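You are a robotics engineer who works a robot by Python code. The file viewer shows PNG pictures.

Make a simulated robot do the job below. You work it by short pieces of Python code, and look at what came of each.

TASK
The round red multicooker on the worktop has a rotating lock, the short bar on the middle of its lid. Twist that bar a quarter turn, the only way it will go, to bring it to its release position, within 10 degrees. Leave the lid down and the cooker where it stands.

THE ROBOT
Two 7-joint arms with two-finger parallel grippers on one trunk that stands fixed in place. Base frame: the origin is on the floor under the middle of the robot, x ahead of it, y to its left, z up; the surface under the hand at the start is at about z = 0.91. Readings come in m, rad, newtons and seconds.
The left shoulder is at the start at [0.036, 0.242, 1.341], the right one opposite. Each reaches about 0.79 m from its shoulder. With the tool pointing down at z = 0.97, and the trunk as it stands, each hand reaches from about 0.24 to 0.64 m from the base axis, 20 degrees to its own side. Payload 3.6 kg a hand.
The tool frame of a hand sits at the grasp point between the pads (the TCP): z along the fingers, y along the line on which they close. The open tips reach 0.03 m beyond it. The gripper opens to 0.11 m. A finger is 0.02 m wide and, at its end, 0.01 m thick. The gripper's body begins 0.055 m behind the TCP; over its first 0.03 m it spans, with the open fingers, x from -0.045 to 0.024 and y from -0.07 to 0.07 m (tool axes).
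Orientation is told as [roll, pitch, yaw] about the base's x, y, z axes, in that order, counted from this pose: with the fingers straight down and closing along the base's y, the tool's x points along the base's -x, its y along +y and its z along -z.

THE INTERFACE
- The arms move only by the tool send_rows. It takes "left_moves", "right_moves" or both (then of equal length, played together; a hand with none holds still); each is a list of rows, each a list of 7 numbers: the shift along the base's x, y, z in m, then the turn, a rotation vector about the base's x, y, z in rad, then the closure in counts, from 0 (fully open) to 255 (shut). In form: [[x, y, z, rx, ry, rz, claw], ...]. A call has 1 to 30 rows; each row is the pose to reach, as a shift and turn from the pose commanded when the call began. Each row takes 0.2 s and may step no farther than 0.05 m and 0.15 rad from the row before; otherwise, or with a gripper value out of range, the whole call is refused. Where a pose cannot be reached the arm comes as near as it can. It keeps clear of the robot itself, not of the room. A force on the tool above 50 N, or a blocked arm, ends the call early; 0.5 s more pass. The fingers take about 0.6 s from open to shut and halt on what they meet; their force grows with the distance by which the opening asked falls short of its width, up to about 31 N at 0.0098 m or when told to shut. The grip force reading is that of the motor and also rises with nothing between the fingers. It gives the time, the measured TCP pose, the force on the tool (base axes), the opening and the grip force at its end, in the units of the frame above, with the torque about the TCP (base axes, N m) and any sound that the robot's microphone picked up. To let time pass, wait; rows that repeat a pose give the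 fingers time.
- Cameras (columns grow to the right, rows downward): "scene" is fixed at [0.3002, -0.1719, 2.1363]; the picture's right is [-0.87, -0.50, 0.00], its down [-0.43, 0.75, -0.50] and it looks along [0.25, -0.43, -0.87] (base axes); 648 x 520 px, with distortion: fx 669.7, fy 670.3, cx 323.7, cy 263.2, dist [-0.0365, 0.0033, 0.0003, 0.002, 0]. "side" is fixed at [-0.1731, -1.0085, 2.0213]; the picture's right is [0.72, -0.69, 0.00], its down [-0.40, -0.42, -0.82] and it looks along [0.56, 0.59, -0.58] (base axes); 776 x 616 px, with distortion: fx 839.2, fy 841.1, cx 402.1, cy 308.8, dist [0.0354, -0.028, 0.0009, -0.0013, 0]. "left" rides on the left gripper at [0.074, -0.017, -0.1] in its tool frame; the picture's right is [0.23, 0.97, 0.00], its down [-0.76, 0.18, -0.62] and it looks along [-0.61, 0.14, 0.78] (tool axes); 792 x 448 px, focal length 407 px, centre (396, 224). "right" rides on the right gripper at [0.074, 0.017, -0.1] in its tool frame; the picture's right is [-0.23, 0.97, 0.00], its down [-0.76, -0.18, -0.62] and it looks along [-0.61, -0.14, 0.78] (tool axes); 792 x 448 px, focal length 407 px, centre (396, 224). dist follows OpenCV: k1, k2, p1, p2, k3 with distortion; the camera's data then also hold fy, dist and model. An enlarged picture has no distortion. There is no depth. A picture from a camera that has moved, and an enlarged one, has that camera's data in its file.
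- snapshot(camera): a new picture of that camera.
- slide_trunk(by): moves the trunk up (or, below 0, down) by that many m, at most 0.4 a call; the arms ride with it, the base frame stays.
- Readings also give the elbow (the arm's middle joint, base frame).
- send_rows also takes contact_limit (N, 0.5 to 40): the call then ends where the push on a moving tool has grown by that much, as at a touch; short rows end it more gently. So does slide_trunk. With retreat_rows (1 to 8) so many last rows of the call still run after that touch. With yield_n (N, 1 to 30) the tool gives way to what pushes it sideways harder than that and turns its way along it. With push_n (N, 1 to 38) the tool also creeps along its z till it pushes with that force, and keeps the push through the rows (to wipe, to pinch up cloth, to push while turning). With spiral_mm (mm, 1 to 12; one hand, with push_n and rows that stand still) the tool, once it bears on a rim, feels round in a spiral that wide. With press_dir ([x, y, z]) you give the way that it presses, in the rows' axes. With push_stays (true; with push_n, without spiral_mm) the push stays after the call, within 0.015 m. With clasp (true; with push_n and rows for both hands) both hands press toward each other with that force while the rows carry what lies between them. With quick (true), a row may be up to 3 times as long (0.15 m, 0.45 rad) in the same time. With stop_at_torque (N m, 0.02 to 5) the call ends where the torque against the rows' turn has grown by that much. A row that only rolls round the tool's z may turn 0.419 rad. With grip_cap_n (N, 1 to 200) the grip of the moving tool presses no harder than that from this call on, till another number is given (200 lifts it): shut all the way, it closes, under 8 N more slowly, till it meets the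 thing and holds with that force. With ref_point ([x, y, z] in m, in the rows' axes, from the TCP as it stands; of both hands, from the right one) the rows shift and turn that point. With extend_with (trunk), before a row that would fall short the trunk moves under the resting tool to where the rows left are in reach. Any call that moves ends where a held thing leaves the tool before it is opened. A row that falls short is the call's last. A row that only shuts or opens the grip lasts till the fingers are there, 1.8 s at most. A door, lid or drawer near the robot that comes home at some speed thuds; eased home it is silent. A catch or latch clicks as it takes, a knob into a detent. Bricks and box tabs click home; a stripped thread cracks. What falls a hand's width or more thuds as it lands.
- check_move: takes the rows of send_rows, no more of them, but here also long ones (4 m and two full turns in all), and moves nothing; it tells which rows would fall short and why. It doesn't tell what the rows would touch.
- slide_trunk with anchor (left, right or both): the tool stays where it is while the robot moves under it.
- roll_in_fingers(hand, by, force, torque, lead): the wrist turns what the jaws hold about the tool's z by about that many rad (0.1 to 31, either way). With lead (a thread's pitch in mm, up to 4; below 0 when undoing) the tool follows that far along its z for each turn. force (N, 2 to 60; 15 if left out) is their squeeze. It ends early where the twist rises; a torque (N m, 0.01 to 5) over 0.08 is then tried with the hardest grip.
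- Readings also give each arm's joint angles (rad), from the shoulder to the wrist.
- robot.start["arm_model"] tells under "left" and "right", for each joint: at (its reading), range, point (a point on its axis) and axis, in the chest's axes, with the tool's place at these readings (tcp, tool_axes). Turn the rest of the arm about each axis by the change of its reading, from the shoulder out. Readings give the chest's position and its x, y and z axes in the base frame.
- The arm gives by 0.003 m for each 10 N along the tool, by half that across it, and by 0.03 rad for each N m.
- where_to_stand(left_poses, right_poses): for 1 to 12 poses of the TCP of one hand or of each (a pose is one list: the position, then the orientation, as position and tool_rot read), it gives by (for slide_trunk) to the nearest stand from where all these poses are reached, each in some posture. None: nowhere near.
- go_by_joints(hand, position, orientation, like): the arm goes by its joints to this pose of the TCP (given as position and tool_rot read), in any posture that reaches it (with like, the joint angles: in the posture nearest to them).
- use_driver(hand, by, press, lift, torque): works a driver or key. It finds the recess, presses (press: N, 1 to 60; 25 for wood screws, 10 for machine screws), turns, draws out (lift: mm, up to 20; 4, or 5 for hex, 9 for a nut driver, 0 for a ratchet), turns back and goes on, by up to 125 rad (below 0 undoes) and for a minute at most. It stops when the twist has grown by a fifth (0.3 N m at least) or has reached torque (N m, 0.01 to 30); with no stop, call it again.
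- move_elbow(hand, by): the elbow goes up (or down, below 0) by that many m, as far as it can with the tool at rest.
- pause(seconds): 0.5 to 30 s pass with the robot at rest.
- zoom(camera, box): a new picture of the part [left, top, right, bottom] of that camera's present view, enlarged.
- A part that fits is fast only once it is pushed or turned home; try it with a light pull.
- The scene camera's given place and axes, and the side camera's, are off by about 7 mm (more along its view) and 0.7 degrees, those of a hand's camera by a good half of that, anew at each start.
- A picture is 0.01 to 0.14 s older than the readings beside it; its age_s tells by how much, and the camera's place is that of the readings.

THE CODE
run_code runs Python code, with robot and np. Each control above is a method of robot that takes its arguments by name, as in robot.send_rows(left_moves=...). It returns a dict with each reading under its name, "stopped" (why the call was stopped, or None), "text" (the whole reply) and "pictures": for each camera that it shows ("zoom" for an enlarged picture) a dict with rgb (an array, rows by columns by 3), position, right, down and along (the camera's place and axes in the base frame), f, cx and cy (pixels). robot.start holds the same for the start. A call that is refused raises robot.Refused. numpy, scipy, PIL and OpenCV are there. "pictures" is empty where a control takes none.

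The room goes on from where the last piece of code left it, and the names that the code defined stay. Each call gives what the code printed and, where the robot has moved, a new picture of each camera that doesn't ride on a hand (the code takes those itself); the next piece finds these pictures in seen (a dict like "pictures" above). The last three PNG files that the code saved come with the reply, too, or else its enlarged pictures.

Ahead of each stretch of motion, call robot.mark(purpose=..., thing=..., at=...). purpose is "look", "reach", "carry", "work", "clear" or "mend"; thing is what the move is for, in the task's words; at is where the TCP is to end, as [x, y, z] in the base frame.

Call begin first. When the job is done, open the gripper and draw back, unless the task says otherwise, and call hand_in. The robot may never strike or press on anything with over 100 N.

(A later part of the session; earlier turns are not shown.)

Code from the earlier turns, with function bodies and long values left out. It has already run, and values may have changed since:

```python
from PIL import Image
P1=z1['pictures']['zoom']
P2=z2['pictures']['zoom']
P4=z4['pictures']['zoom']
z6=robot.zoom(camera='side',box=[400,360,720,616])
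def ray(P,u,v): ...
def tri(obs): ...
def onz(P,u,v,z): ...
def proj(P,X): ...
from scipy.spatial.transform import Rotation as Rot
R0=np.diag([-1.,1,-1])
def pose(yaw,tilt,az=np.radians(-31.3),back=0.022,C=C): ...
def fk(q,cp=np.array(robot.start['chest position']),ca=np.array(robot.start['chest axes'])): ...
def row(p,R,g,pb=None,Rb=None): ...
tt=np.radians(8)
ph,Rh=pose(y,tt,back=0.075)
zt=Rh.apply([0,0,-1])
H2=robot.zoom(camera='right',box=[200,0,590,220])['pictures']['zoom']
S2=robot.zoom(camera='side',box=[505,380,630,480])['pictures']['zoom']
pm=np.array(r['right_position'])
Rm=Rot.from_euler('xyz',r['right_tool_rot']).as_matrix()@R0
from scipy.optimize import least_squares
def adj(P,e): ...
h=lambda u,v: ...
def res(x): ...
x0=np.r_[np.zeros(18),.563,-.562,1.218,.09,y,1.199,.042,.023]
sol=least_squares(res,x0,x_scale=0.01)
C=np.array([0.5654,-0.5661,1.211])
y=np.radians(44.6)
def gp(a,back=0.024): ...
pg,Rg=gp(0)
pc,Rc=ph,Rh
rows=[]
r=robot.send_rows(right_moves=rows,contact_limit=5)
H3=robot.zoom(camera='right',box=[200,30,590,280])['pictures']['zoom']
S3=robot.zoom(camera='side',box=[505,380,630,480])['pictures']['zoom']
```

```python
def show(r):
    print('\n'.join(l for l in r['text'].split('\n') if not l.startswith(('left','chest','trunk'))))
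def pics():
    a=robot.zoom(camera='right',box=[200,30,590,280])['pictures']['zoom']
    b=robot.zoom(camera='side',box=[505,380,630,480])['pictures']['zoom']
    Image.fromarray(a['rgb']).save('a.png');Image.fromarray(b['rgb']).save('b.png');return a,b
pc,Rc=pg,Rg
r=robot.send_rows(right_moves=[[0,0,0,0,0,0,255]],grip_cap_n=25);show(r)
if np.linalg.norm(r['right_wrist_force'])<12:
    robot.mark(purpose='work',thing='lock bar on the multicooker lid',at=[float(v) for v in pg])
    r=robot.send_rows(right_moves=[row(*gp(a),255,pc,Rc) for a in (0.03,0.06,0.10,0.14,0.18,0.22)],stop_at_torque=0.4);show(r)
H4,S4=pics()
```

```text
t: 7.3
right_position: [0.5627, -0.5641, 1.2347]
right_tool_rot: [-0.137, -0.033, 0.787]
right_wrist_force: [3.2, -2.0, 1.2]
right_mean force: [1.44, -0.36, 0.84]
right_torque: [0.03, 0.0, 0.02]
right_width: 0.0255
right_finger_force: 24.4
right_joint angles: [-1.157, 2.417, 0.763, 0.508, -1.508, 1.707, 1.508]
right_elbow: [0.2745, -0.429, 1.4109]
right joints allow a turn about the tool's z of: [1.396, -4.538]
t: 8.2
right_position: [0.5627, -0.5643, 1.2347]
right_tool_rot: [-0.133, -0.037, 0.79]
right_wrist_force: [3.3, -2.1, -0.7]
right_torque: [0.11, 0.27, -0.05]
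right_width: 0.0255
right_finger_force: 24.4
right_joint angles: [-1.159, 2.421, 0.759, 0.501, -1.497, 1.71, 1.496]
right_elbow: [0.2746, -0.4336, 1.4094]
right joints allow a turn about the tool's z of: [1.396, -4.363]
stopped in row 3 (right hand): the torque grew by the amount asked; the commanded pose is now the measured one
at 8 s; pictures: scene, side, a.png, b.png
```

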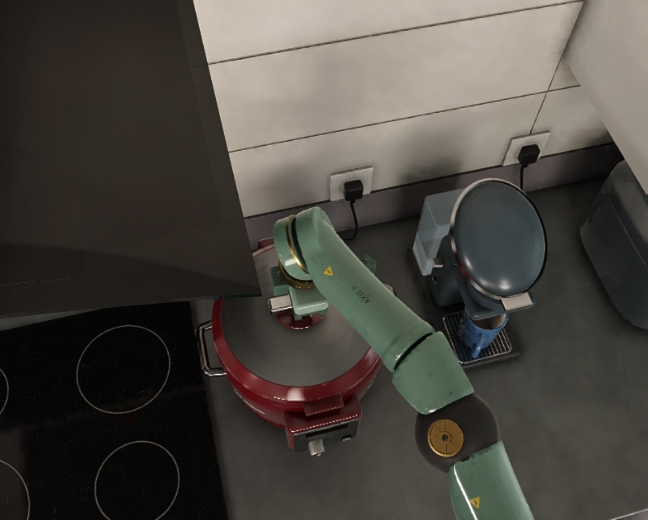

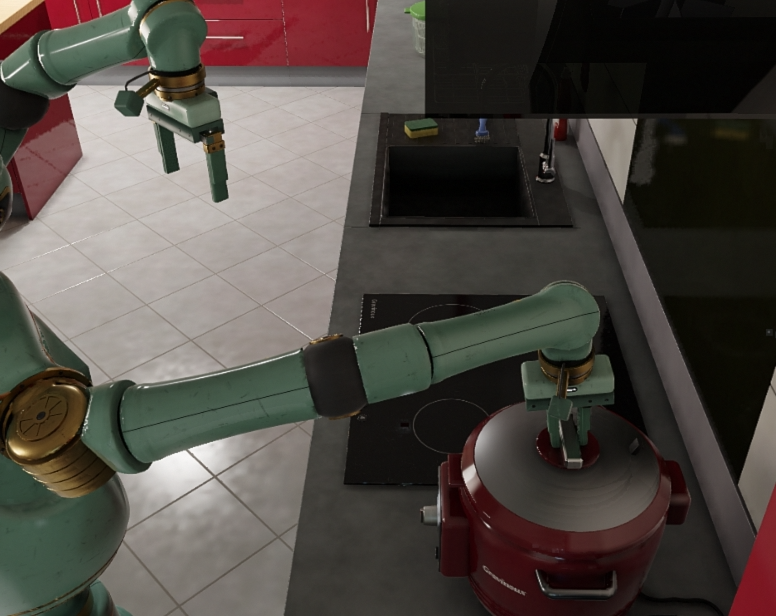

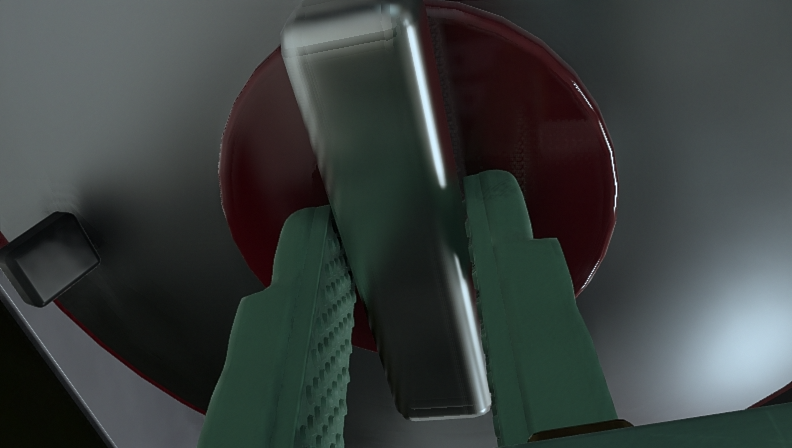

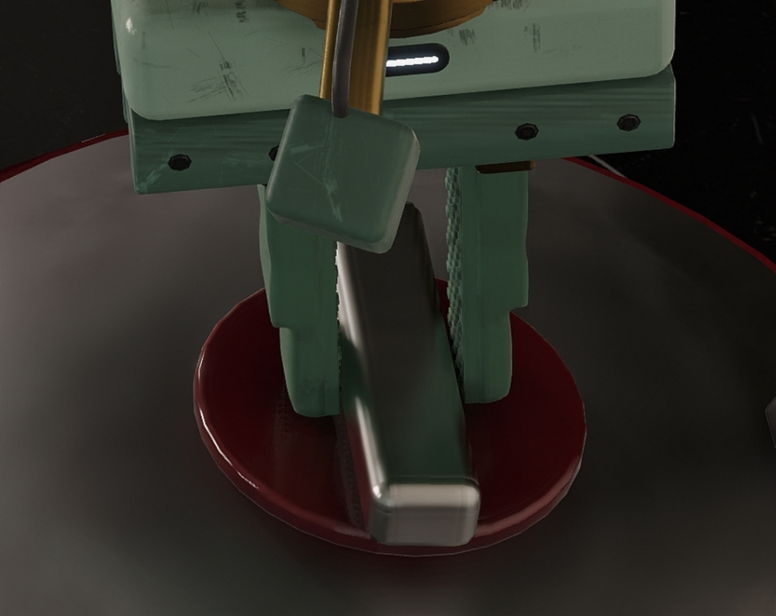

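```python
pc=np.array(r['right_position']);Rc=Rot.from_euler('xyz',r['right_tool_rot'])
print(robot.check_move(right_moves=[row(*gp(-a),255,pc,Rc) for a in np.linspace(0.08,1.57,20)])['text'])
robot.mark(purpose='work',thing='lock bar on the multicooker lid',at=[float(v) for v in pg])
angs=(0.03,0.07,0.12,0.19,0.27,0.35,0.43,0.5)
r=robot.send_rows(right_moves=[row(*gp(-a),255,pc,Rc) for a in angs],stop_at_torque=0.4);show(r)
H5,S5=pics()
```

```text
every row is in reach
t: 10.7
right_position: [0.562, -0.5643, 1.2353]
right_tool_rot: [-0.102, -0.098, 0.287]
right_wrist_force: [4.1, -2.0, 1.1]
right_torque: [0.27, 0.19, 0.03]
right_width: 0.0247
right_finger_force: 24.0
right_joint angles: [-1.14, 2.417, 0.724, 0.525, -1.471, 1.691, 2.018]
right_elbow: [0.2711, -0.4341, 1.4153]
right joints allow a turn about the tool's z of: [0.873, -4.887]
at 11 s; pictures: scene, side, a.png, b.png
```

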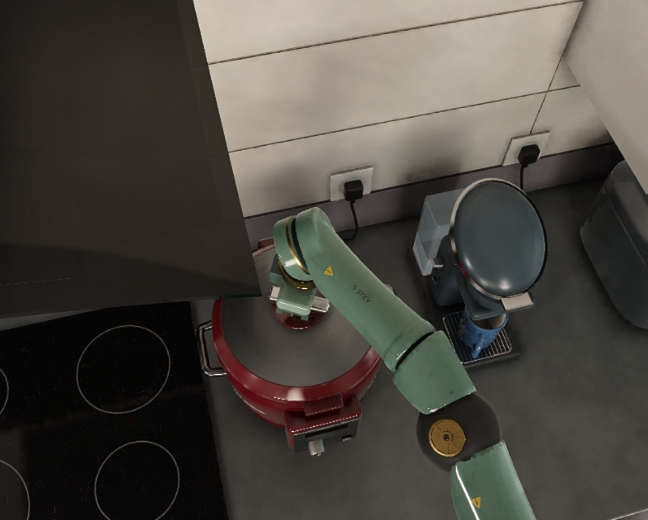

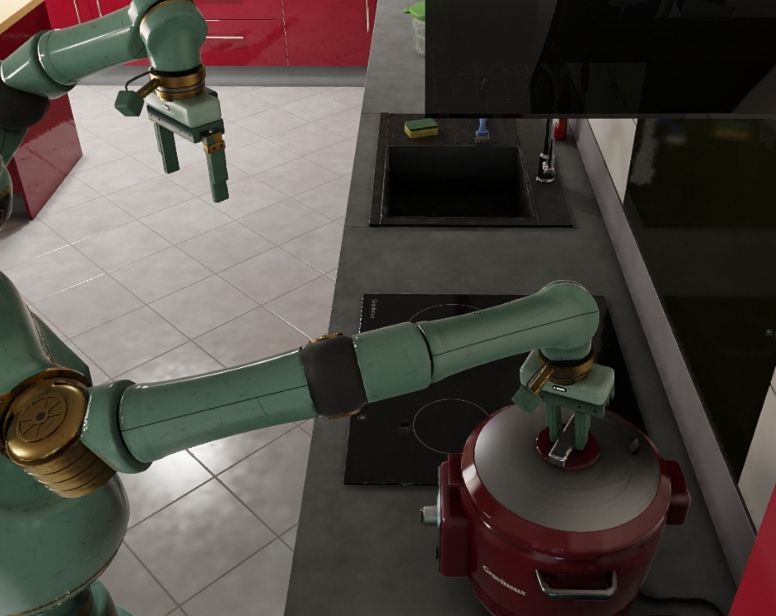

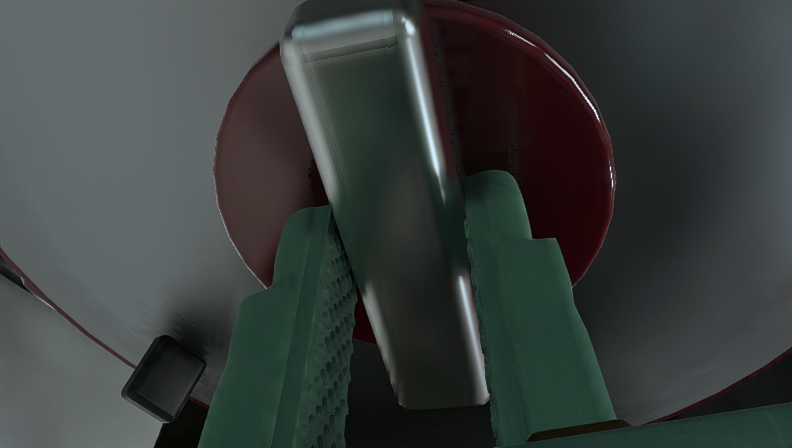

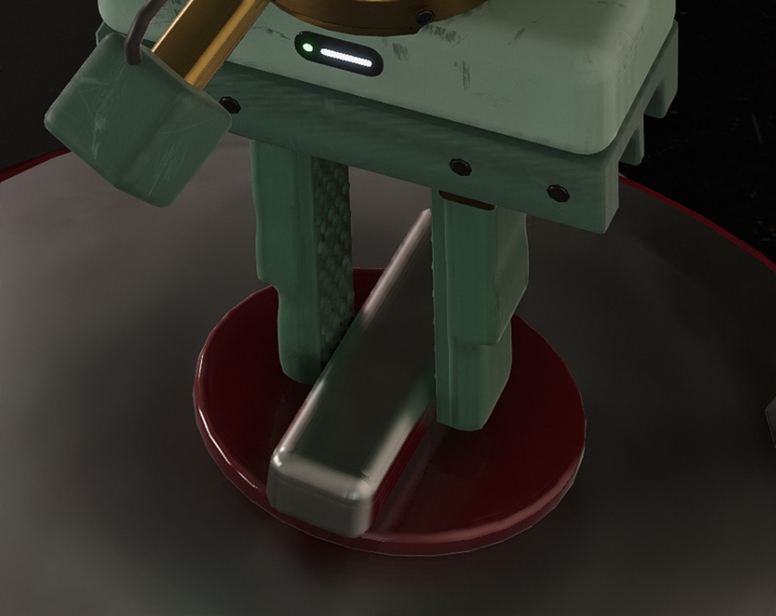

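```python
pc,Rc=gp(-0.5)
angs=(0.55,0.63,0.73,0.83,0.93,1.03,1.13,1.22,1.30,1.37,1.43,1.48,1.52,1.55,1.571)
rows=[row(*gp(-a),255,pc,Rc) for a in angs]
ck=robot.check_move(right_moves=rows)['text'];print(ck)
if ck.startswith('every'):
    r=robot.send_rows(right_moves=rows,stop_at_torque=0.4);show(r)
    H6,S6=pics()
```

```text
every row is in reach
t: 14.0
right_position: [0.5621, -0.5638, 1.2353]
right_tool_rot: [0.032, -0.139, -0.792]
right_wrist_force: [1.4, 0.7, 2.0]
right_torque: [-0.02, -0.07, 0.24]
right_width: 0.0243
right_finger_force: 21.3
right_joint angles: [-1.08, 2.548, 0.134, 0.506, -0.853, 1.58, 3.012]
right_elbow: [0.2841, -0.4135, 1.4282]
right joints allow a turn about the tool's z of: [0.0, -6.109]
heard: click
at 14 s; pictures: scene, side, a.png, b.png
```

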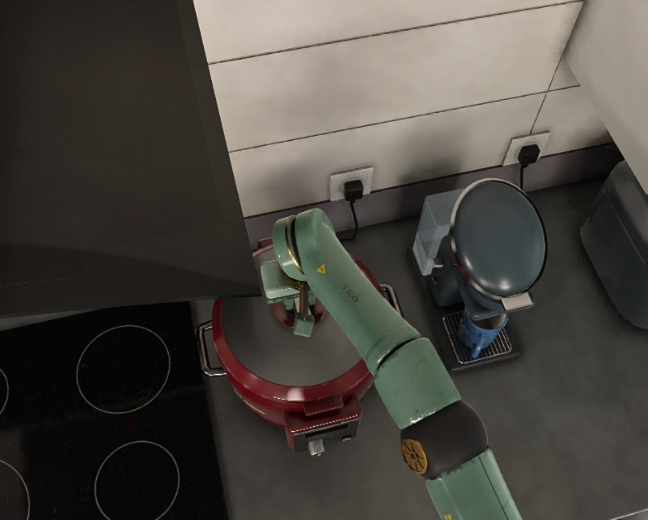

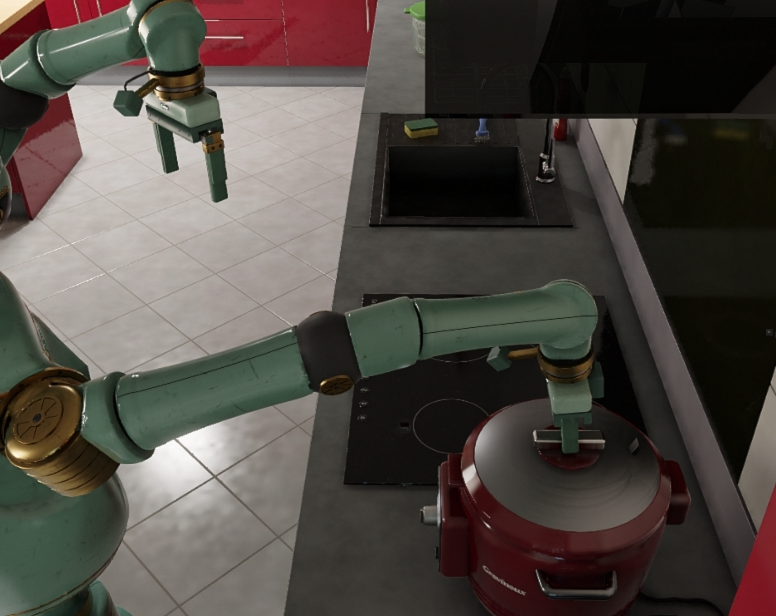

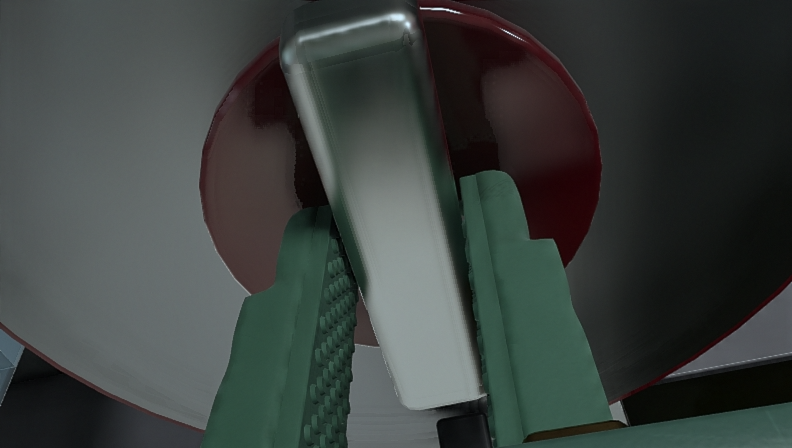

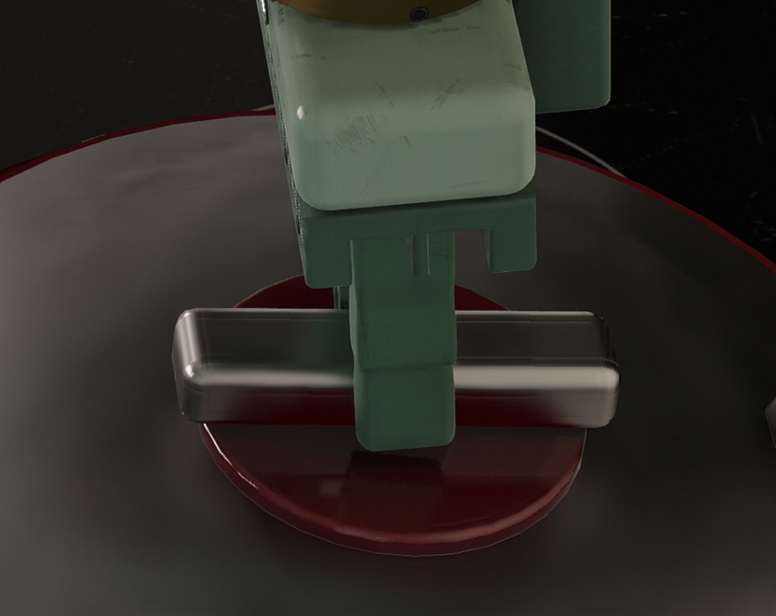

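```python
es=sol.x[6:12]
a,b=onz(adj(S6,es),190,309,1.216),onz(adj(S6,es),590,312,1.216)
ang=np.degrees(np.arctan2(*(b-a)[1::-1]));print('bar',ang,'turned',44.6-ang)
pc,Rc=gp(-1.571)
pe=np.array([0.485,-0.52,1.35])
rows=[[0,0,0,0,0,0,150]]
b0,b1,b2,b3=pc,pc-zt*0.07,pe+np.array([0.04,-0.025,-0.02]),pe
N=10;out=[]
for i in range(1,N+1):
    u=i/N;s=u*u*(3-2*u)
    p=(1-s)**3*b0+3*(1-s)**2*s*b1+3*(1-s)*s*s*b2+s**3*b3
    w=max(0,(s-0.2)/0.8)
    out.append(row(p,pose(y-1.571+0.5*w,tt)[1],int(round(150*(1-w))),pc,Rc))
ck=robot.check_move(right_moves=rows+out)['text'];print(ck)
if ck.startswith('every') and abs(44.6-ang-90)<5:
    robot.mark(purpose='clear',thing='lock bar on the multicooker lid',at=[float(v) for v in pe])
    r=robot.send_rows(right_moves=rows);show(r)
    if r['right_width']>0.035:
        r=robot.send_rows(right_moves=out);show(r)
        S7=robot.zoom(camera='side',box=[505,380,630,480])['pictures']['zoom']
        S8=robot.zoom(camera='side',box=[400,360,720,616])['pictures']['zoom']
        Image.fromarray(S7['rgb']).save('a.png')
        Image.fromarray(np.hstack([z6['pictures']['zoom']['rgb'],S8['rgb']])).save('b.png')
```

```text
bar -44.75861304897807 turned 89.35861304897807
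every row is in reach
t: 14.8
right_position: [0.5616, -0.5645, 1.2348]
right_tool_rot: [0.03, -0.137, -0.791]
right_wrist_force: [-0.3, 0.2, 0.1]
right_mean force: [0.48, 0.29, 0.52]
right_torque: [-0.02, -0.01, 0.02]
right_width: 0.045
right_finger_force: 0.0
right_joint angles: [-1.079, 2.546, 0.133, 0.51, -0.853, 1.576, 3.014]
right_elbow: [0.2844, -0.4148, 1.428]
right joints allow a turn about the tool's z of: [0.0, -6.109]
t: 17.2
right_position: [0.4843, -0.5204, 1.3523]
right_tool_rot: [-0.039, -0.135, -0.288]
right_wrist_force: [-0.4, -0.6, -0.6]
right_torque: [-0.01, 0.04, 0.01]
right_width: 0.1081
right_finger_force: 0.0
right_joint angles: [-0.468, 2.435, 0.175, 1.124, -1.251, 1.649, 2.78]
right_elbow: [0.177, -0.4393, 1.5368]
right joints allow a turn about the tool's z of: [0.175, -5.76]
at 17 s; pictures: scene, side, a.png, b.png
```

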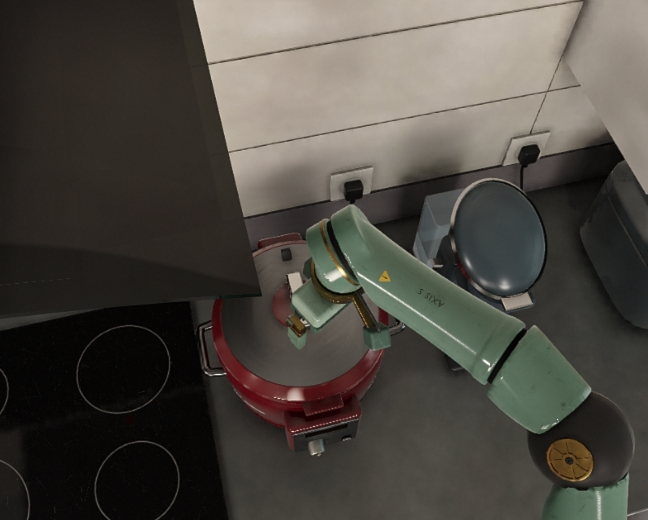

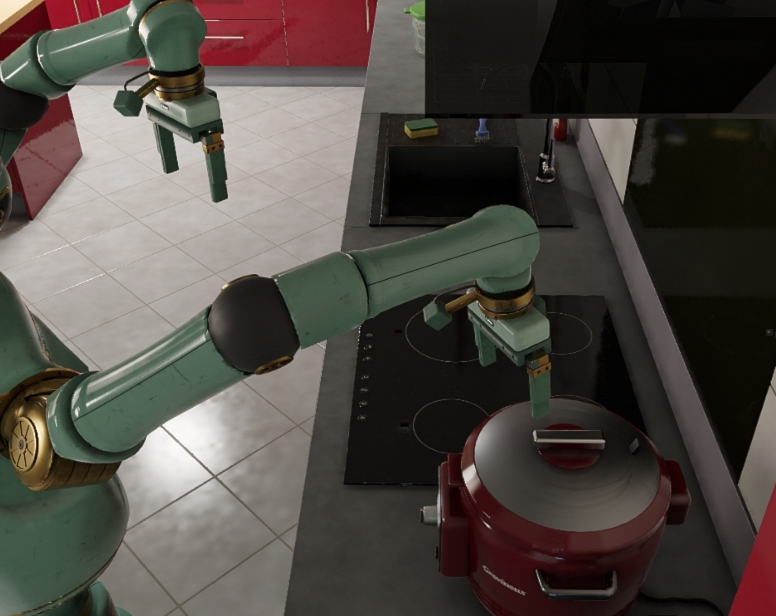

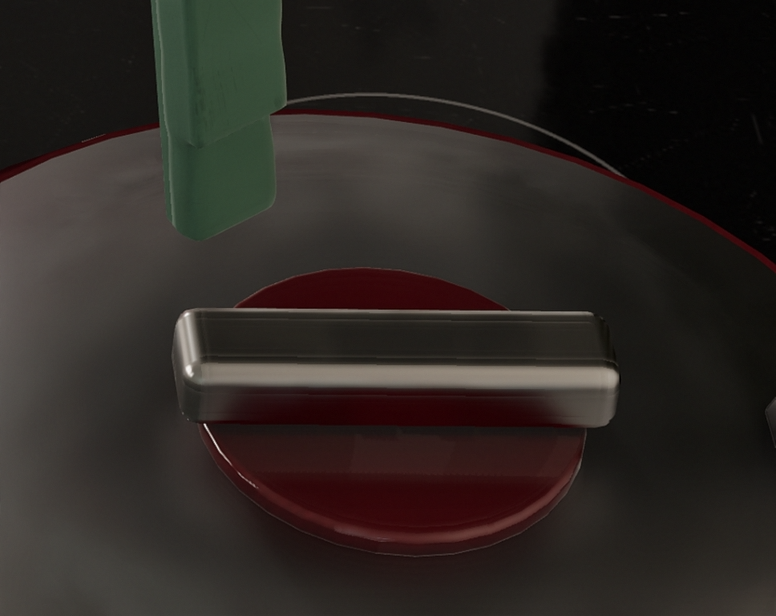

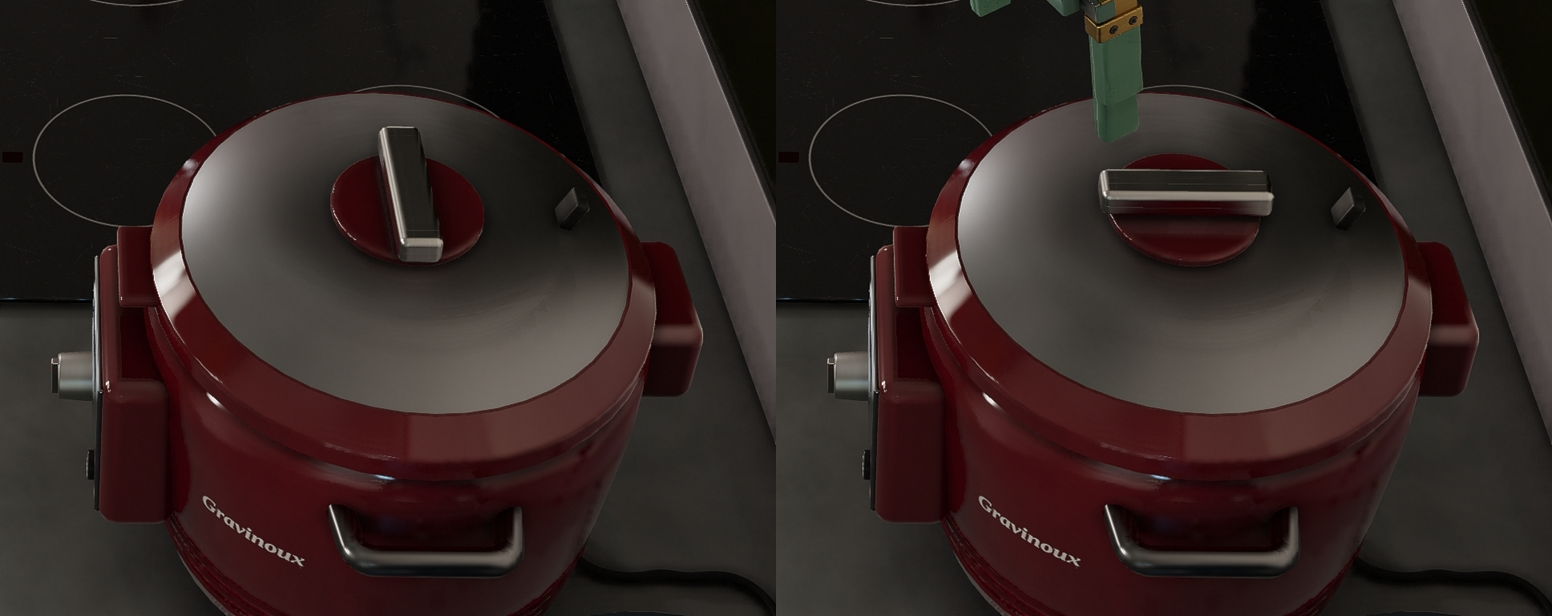

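Request:
hand_in()

```text
Handed in.
```

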